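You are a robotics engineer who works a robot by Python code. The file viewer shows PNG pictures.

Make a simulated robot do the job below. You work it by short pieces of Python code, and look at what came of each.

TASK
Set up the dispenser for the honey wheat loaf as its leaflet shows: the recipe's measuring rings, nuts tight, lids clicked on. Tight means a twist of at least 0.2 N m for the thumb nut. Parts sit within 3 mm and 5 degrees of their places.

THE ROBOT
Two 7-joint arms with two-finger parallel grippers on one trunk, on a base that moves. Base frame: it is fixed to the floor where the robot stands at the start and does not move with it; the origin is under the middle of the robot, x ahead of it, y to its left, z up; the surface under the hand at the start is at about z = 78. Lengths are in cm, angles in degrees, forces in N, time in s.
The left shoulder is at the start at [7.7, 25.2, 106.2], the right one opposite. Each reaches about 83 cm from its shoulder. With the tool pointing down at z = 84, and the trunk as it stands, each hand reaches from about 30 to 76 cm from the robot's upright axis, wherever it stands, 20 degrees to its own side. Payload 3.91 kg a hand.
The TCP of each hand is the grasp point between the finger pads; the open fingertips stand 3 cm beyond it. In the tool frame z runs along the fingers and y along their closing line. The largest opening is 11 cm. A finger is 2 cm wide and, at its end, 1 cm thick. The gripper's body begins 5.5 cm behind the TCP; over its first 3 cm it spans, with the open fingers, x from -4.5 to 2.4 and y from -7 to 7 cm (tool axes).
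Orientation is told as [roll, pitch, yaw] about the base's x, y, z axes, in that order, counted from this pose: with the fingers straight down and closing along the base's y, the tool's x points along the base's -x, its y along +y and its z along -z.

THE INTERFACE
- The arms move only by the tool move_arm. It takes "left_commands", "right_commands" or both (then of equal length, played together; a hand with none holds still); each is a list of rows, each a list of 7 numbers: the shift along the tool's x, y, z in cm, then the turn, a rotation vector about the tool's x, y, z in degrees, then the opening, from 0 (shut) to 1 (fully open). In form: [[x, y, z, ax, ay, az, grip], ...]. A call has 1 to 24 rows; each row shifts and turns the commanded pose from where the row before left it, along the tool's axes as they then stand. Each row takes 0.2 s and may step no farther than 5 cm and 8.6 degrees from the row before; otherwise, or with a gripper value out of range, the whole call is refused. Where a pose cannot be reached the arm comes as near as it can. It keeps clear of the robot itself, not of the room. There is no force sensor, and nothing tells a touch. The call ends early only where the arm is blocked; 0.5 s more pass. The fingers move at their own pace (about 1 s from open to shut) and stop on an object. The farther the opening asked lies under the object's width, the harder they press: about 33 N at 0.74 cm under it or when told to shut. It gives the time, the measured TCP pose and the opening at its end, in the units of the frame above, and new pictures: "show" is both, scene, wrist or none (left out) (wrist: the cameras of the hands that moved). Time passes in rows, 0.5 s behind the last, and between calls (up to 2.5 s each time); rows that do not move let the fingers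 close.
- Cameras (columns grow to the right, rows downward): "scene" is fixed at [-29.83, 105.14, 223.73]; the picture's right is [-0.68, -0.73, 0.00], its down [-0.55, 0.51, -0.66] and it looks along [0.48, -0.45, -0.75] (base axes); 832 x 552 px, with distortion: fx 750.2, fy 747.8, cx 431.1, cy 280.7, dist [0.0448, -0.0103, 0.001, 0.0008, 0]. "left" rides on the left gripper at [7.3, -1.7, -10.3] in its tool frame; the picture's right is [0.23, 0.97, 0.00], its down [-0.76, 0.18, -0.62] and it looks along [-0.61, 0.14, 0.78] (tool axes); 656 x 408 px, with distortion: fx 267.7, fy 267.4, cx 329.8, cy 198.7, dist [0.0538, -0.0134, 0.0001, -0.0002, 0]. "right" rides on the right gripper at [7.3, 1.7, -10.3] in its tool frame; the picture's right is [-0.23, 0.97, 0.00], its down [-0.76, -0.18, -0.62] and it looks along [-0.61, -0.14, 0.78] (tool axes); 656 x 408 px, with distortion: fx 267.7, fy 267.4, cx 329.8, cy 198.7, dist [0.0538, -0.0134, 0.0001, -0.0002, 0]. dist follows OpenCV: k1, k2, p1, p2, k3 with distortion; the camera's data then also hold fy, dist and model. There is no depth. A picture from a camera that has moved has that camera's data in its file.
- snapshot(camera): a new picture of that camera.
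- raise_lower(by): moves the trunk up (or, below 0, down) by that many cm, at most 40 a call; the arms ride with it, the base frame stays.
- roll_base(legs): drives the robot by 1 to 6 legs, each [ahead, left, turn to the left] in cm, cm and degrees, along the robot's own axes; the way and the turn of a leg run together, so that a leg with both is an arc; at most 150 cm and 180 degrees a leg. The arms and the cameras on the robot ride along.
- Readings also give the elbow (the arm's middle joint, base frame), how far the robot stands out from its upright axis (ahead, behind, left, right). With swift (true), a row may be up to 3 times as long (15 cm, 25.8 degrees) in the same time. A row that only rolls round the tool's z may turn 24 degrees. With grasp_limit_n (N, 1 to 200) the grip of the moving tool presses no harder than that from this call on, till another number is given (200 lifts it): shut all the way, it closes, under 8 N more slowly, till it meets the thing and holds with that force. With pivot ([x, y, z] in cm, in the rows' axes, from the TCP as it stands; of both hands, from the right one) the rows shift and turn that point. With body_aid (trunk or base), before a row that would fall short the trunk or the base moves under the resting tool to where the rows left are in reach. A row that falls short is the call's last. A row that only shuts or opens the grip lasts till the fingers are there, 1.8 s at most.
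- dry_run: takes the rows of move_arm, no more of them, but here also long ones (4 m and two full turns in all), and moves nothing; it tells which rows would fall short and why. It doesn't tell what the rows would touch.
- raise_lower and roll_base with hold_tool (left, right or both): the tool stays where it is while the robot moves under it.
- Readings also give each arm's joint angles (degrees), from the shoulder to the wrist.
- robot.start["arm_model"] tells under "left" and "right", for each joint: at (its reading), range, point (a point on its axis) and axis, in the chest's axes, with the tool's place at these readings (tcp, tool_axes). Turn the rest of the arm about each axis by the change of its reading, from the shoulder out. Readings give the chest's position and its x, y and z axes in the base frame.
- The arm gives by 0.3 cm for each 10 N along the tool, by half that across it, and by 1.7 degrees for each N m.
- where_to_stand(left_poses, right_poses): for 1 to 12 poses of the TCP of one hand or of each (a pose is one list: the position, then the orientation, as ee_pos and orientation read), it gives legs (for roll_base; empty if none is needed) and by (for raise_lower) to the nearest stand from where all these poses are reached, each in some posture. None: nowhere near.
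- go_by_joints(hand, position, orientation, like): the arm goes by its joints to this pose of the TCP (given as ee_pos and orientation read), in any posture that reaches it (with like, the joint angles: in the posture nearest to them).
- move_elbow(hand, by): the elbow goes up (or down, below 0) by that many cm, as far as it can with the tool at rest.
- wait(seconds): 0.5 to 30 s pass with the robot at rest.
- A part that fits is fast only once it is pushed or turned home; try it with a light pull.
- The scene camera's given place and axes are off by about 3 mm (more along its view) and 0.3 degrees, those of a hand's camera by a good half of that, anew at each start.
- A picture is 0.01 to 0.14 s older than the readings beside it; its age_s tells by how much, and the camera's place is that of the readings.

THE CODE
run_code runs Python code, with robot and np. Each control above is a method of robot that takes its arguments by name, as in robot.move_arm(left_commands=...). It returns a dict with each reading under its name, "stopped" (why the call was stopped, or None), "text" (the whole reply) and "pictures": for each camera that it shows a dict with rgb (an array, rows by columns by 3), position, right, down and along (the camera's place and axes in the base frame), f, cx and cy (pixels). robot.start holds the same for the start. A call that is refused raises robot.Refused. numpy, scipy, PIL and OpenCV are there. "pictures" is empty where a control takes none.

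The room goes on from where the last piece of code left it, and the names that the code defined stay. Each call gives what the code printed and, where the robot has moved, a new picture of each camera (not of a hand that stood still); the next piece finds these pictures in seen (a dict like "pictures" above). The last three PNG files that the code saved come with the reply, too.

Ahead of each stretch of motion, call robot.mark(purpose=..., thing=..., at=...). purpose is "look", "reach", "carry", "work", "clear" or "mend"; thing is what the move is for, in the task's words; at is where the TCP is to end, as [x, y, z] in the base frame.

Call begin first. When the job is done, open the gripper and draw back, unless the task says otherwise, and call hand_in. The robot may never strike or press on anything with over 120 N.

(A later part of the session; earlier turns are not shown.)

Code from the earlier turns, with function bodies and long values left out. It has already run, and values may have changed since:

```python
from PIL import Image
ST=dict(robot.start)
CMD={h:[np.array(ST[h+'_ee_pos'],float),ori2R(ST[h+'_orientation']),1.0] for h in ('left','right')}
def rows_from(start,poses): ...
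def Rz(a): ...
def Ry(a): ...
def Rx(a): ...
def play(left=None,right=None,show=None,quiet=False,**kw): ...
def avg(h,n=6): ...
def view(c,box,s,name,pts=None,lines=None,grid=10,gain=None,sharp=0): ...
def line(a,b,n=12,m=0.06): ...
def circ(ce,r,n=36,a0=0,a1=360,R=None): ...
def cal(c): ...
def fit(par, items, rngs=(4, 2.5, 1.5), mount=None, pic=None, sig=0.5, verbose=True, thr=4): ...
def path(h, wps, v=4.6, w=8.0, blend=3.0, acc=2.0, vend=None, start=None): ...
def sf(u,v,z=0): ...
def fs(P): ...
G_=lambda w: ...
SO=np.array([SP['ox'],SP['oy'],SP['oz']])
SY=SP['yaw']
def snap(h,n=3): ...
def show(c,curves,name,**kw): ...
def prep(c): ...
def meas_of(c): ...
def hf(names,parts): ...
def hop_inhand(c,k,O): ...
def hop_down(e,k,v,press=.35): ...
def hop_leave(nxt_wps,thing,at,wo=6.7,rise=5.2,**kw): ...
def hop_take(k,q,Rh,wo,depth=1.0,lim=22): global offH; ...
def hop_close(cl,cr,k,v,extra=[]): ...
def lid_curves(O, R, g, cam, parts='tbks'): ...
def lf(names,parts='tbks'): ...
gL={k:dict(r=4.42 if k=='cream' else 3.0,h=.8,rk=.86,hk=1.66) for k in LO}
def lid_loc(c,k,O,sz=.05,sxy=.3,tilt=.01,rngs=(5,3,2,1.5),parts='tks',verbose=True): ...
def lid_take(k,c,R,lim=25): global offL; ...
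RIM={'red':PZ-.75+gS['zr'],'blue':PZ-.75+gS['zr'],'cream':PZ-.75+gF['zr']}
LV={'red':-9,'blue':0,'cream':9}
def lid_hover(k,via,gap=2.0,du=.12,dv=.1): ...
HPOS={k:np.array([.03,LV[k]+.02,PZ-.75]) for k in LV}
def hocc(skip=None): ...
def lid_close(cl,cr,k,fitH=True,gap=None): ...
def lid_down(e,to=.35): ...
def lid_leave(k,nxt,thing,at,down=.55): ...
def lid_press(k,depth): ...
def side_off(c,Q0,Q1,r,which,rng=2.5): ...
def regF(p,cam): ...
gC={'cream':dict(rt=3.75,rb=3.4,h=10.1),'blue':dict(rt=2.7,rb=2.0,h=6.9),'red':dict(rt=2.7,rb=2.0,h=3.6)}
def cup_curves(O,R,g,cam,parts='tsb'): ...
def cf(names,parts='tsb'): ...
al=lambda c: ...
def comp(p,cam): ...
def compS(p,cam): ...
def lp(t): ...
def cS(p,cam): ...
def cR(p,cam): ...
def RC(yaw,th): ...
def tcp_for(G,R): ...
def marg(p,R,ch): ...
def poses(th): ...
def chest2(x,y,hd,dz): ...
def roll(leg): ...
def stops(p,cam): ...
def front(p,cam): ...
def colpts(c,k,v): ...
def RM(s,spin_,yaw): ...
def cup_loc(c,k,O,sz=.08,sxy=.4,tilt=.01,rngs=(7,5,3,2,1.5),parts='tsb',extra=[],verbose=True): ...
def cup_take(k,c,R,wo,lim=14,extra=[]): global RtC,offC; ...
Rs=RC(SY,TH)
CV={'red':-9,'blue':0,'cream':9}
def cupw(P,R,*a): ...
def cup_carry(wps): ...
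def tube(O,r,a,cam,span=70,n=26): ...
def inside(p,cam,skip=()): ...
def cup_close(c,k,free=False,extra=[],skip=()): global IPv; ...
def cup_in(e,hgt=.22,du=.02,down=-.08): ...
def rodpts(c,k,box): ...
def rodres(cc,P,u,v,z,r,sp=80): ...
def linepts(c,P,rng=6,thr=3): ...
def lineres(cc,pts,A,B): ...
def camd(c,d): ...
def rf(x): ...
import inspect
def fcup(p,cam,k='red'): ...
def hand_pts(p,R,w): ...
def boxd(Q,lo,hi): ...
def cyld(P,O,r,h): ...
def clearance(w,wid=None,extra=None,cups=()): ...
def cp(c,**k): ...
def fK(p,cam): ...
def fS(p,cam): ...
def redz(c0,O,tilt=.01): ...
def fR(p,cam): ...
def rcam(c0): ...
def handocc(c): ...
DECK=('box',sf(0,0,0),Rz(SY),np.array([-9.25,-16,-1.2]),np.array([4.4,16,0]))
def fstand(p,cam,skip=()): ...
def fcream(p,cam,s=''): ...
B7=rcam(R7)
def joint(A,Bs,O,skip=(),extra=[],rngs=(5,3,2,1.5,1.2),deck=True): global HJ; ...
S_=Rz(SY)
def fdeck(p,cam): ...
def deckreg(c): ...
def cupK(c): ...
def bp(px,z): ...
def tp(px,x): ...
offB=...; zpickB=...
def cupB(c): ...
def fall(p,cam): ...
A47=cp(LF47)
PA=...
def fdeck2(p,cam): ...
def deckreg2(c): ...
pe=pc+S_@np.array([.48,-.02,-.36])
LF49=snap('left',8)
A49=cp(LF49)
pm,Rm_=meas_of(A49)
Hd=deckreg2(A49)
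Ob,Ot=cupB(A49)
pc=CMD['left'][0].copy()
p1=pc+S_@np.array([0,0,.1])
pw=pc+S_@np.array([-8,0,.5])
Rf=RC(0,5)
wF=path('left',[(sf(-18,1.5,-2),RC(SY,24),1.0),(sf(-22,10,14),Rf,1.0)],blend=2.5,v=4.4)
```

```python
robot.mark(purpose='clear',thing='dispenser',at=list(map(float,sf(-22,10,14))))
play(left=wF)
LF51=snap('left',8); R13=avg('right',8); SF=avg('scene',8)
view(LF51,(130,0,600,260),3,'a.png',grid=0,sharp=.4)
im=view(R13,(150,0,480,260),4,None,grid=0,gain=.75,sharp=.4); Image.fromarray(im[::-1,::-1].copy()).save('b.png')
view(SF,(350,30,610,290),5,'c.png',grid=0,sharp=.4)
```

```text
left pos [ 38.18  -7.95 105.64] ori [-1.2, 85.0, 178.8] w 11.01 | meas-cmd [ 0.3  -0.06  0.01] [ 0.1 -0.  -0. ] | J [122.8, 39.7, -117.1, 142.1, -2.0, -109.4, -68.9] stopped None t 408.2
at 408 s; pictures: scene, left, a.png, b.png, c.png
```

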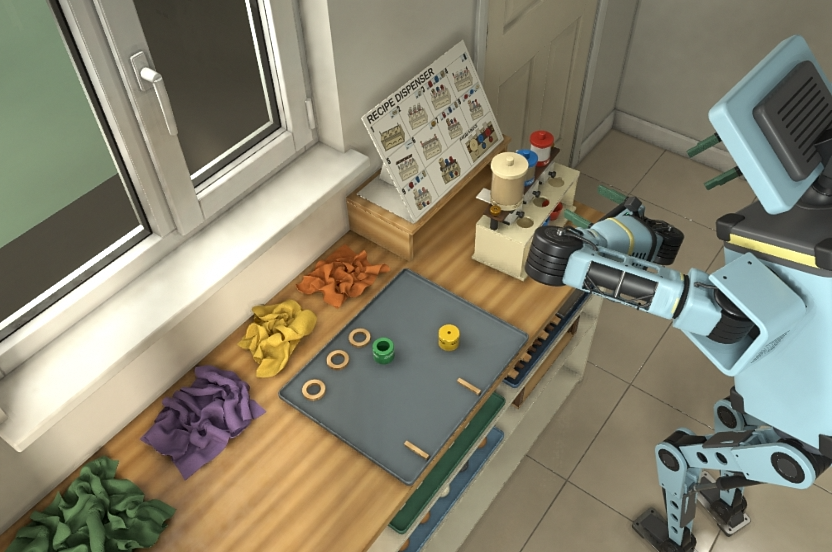

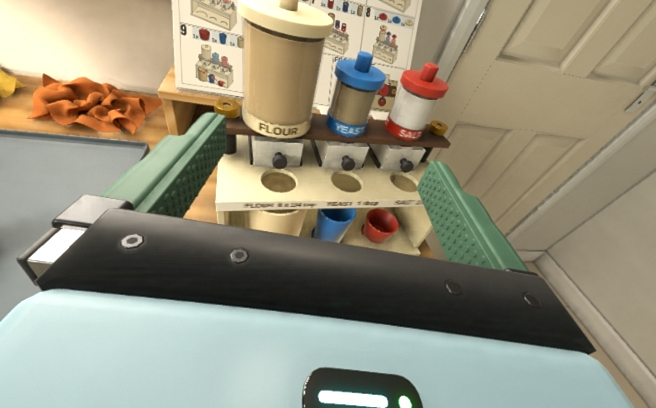

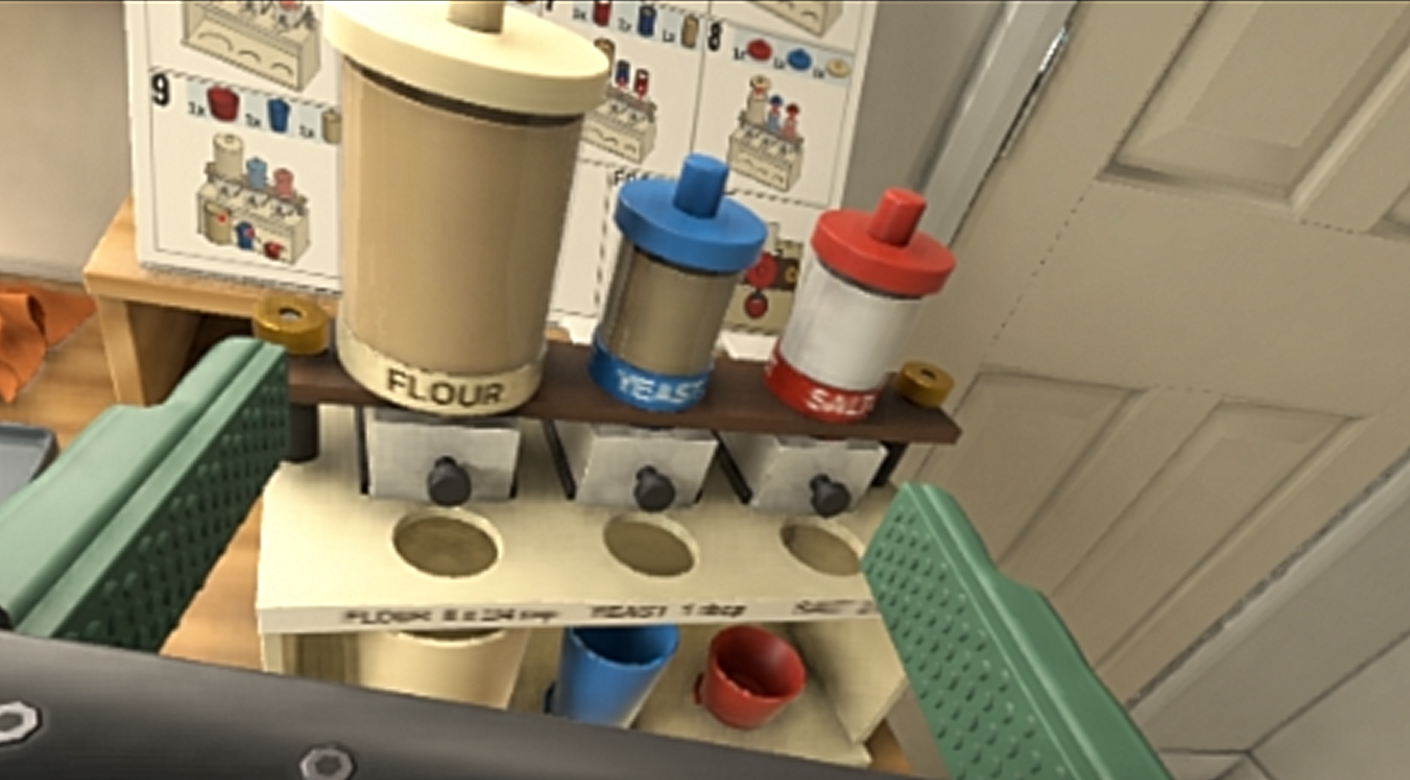

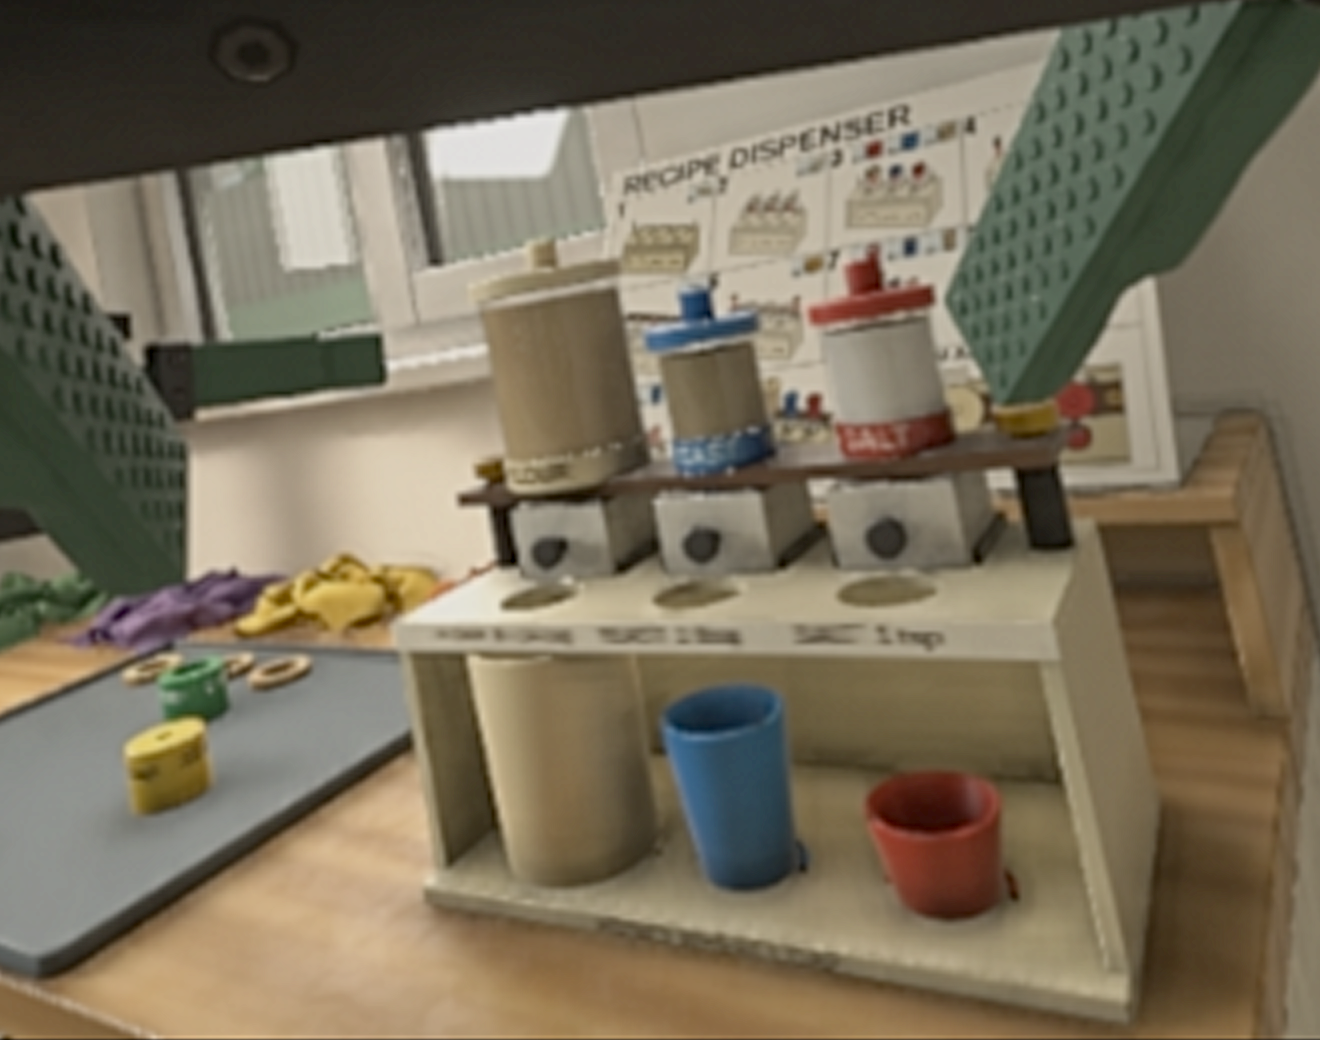

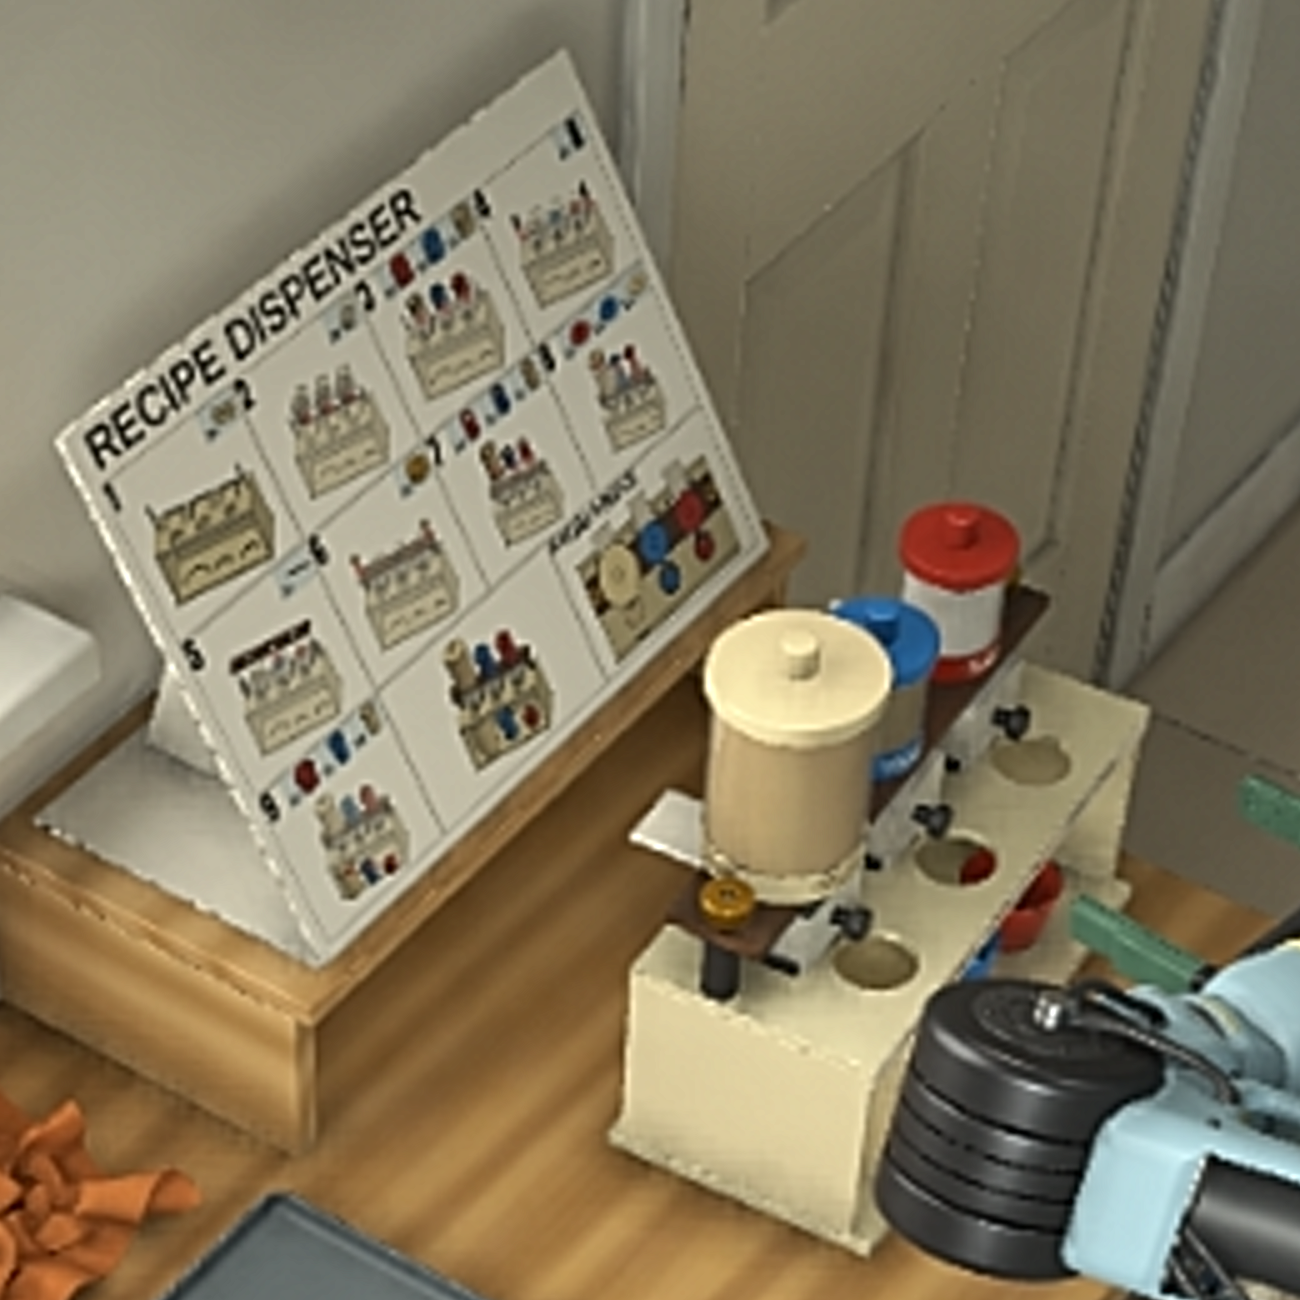

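```python
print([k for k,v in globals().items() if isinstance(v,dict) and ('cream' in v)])
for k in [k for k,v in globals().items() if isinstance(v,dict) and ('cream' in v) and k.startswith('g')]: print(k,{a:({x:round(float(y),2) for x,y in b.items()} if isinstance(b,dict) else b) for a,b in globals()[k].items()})
fn=[k for k,v in globals().items() if inspect.isfunction(v) and ('hop' in k or 'lid' in k)]; print(fn)
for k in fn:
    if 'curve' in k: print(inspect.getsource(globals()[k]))
view(LF51,(205,50,460,180),5.5,'a.png',grid=0,sharp=.4)
```

```text
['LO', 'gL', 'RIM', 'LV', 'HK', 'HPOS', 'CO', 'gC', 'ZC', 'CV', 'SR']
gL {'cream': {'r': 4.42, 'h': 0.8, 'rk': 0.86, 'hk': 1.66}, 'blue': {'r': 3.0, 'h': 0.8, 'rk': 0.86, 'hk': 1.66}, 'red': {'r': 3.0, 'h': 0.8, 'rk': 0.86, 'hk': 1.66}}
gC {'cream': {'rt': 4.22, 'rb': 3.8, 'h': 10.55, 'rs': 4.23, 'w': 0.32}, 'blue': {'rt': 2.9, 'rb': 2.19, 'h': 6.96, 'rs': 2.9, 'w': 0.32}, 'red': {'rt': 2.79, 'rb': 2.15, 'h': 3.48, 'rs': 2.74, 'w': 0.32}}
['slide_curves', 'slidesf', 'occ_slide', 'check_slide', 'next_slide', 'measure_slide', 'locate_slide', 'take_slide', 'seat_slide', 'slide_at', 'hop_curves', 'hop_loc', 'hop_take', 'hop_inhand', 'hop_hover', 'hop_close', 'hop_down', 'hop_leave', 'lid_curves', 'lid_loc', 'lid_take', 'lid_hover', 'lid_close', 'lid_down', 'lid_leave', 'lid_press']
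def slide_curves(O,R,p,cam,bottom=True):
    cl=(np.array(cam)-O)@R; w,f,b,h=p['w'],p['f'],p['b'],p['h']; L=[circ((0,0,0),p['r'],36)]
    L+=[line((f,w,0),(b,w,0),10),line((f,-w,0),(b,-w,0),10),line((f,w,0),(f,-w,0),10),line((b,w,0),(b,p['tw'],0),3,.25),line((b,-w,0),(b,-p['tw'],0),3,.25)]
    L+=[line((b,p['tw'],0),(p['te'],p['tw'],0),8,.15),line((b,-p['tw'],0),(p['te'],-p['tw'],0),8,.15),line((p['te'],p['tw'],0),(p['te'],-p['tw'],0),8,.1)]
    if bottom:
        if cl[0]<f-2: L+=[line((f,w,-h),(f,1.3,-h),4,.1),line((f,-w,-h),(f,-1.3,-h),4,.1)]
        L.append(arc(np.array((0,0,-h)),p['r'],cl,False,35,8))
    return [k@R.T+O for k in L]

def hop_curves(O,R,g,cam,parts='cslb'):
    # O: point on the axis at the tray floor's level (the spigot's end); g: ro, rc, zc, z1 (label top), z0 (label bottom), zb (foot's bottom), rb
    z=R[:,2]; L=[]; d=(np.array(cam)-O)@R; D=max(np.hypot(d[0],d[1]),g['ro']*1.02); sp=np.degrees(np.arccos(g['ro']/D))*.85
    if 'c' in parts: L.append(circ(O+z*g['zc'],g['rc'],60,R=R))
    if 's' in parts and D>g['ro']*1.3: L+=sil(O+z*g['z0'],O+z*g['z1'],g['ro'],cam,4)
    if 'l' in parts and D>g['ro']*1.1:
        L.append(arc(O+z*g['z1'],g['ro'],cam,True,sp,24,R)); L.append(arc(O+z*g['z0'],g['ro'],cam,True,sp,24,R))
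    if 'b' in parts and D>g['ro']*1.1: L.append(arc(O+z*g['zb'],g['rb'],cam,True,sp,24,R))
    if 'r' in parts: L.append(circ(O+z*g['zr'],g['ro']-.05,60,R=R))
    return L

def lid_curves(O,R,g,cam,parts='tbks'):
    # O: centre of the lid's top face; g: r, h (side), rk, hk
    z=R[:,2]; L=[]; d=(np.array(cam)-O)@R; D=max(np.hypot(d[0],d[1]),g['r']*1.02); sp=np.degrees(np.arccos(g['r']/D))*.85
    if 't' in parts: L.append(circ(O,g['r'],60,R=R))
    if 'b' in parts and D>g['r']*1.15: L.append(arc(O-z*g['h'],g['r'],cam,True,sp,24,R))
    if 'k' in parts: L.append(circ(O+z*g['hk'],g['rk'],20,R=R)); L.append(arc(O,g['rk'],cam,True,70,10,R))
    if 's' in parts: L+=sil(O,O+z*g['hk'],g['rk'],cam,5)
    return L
at 408 s; pictures: a.png
```

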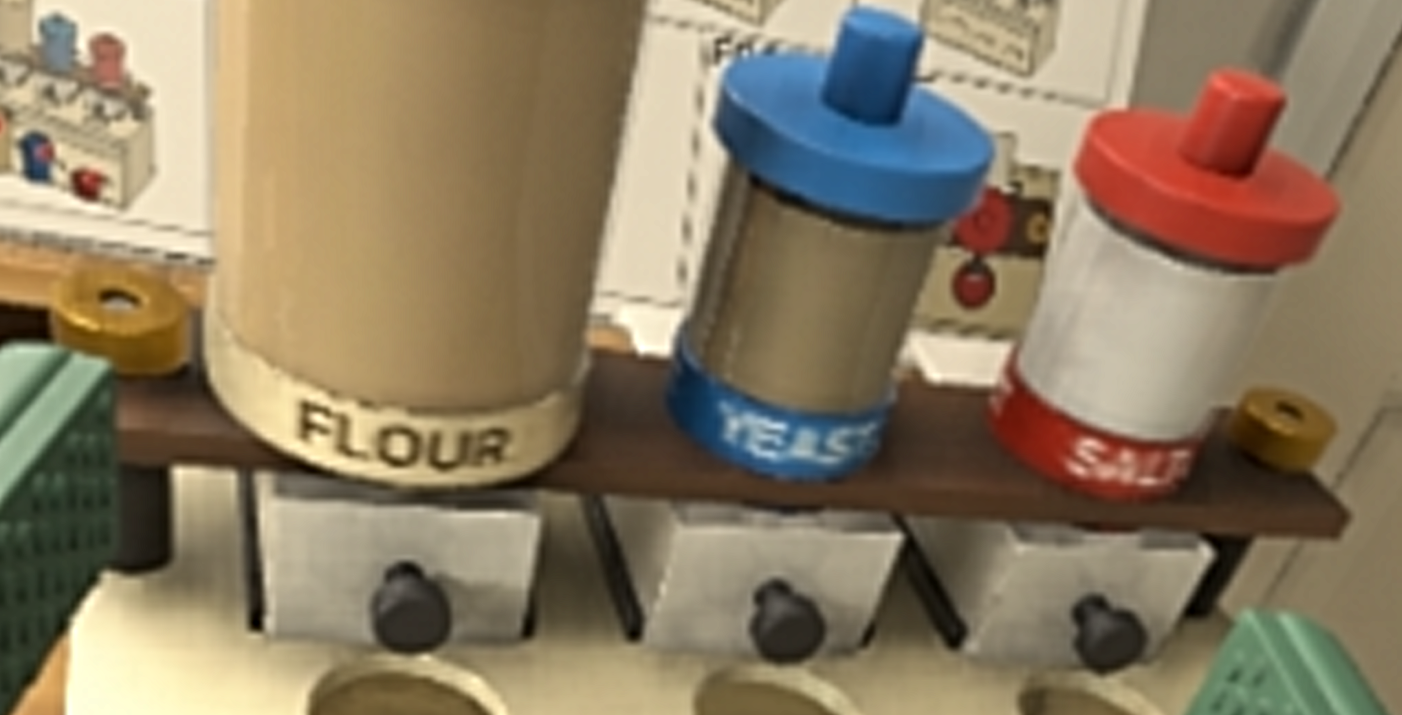

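```python
print(RIM,LV,HPOS)
A51=cp(LF51); A51['d']=A47['d'].copy(); A51['occ']=handocc(A51)
B13=rcam(R13); B13['d']=B7['d'].copy(); B13['occ']=[]
SFc=cp(SF); SFc['cam']='scene'; SFc['occ']=[]
def ffin(p,cam):
    w=15.94; f=-9.36; L=[line(sf(f,w,-1.37),sf(f,-w,-1.37),60,.02),line(sf(f,w,0),sf(f,-w,0),60,.02),line(sf(f+.3,w,0),sf(-2,w,0),14),line(sf(f+.3,-w,0),sf(-2,-w,0),14)]
    for k in (1,0,-1): L.append(circ(sf(-5.7,9*k,0),2.21,30))
    for k in ('cream','blue','red'):
        n=k[0]; L+=lid_curves(sf(p[n+'u'],p[n+'v'],p[n+'z']),Rz(SY)@Ry(p[n+'p'])@Rx(p[n+'r']),gL[k],cam,'tbs')
    return L
P={}
for k in ('cream','blue','red'):
    n=k[0]; z0=RIM[k] if RIM[k]<50 else RIM[k]-SO[2]; P.update({n+'u':(0,.4),n+'v':(CV[k],.4),n+'z':(z0+.3,.4),n+'p':(0,3),n+'r':(0,3)})
H=fit(P,[(A51,ffin),(B13,ffin),(SFc,ffin)],rngs=(3,2.5,2,1.5),pic=(.2,.15),thr=3)
show(A51,ffin(H,cal(A51)['position']),'a.png',s=5,box=(205,0,460,215),grid=0)
show(B13,ffin(H,cal(B13)['position']),'b.png',s=6,box=(200,90,400,210),grid=0,gain=.75)
```

```text
{'red': 11.77, 'blue': 11.77, 'cream': 15.95} {'red': -9, 'blue': 0, 'cream': 9} {'red': array([ 0.03, -8.98,  4.05]), 'blue': array([0.03, 0.02, 4.05]), 'cream': array([0.03, 9.02, 4.05])}
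cu=0.08(0.05) cv=9.02(0.04) cz=16.27(0.04) cp=-2.01(0.33) cr=-0.06(0.30) bu=-0.05(0.05) bv=0.01(0.04) bz=12.06(0.03) bp=0.06(0.43) br=-1.06(0.40) ru=-0.06(0.05) rv=-8.93(0.04) rz=12.08(0.03) rp=0.35(0.41) rr=-1.01(0.36)
  edges [(419, 0.28), (504, 0.29), (468, 0.22)]
at 408 s; pictures: a.png, b.png
```

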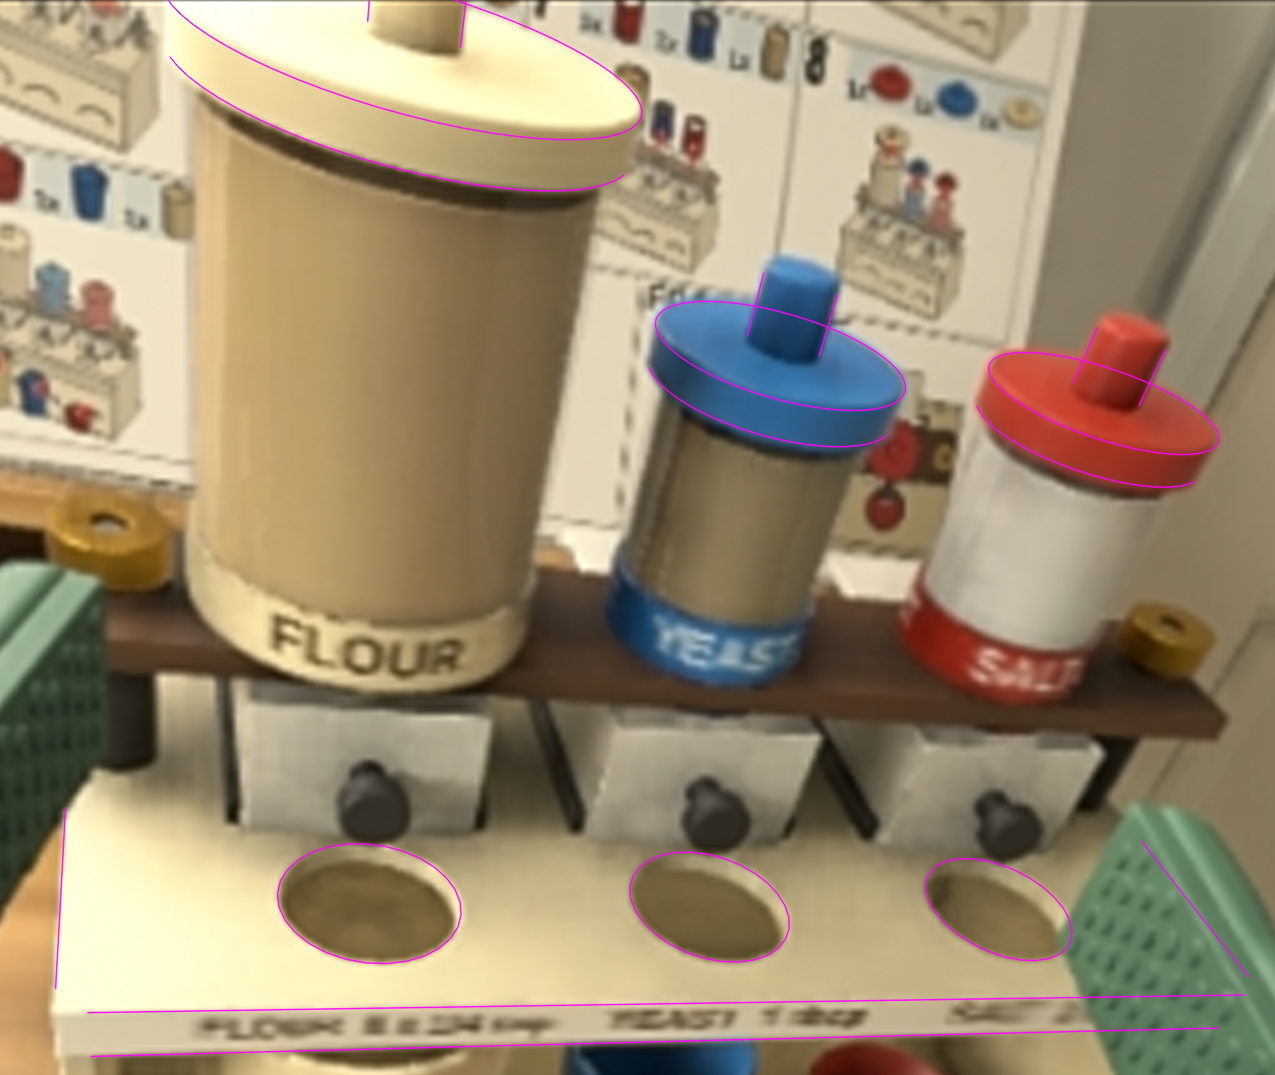

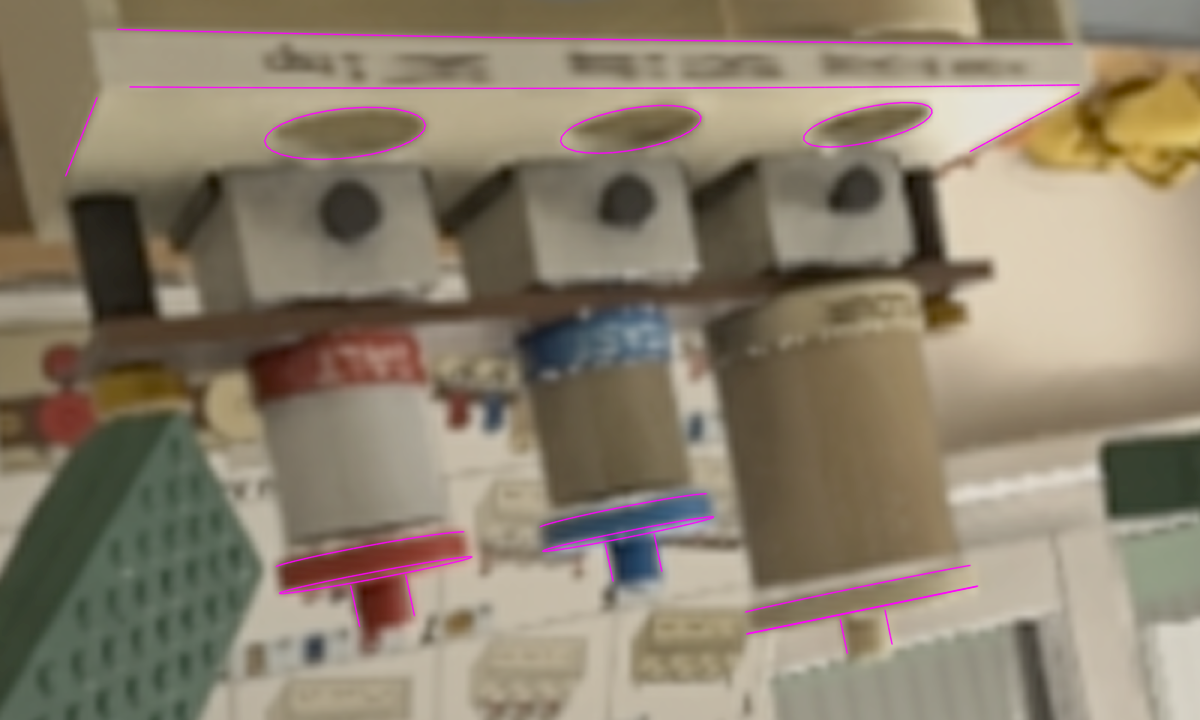

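Request:
hand_in()

```text
Handed in.
```

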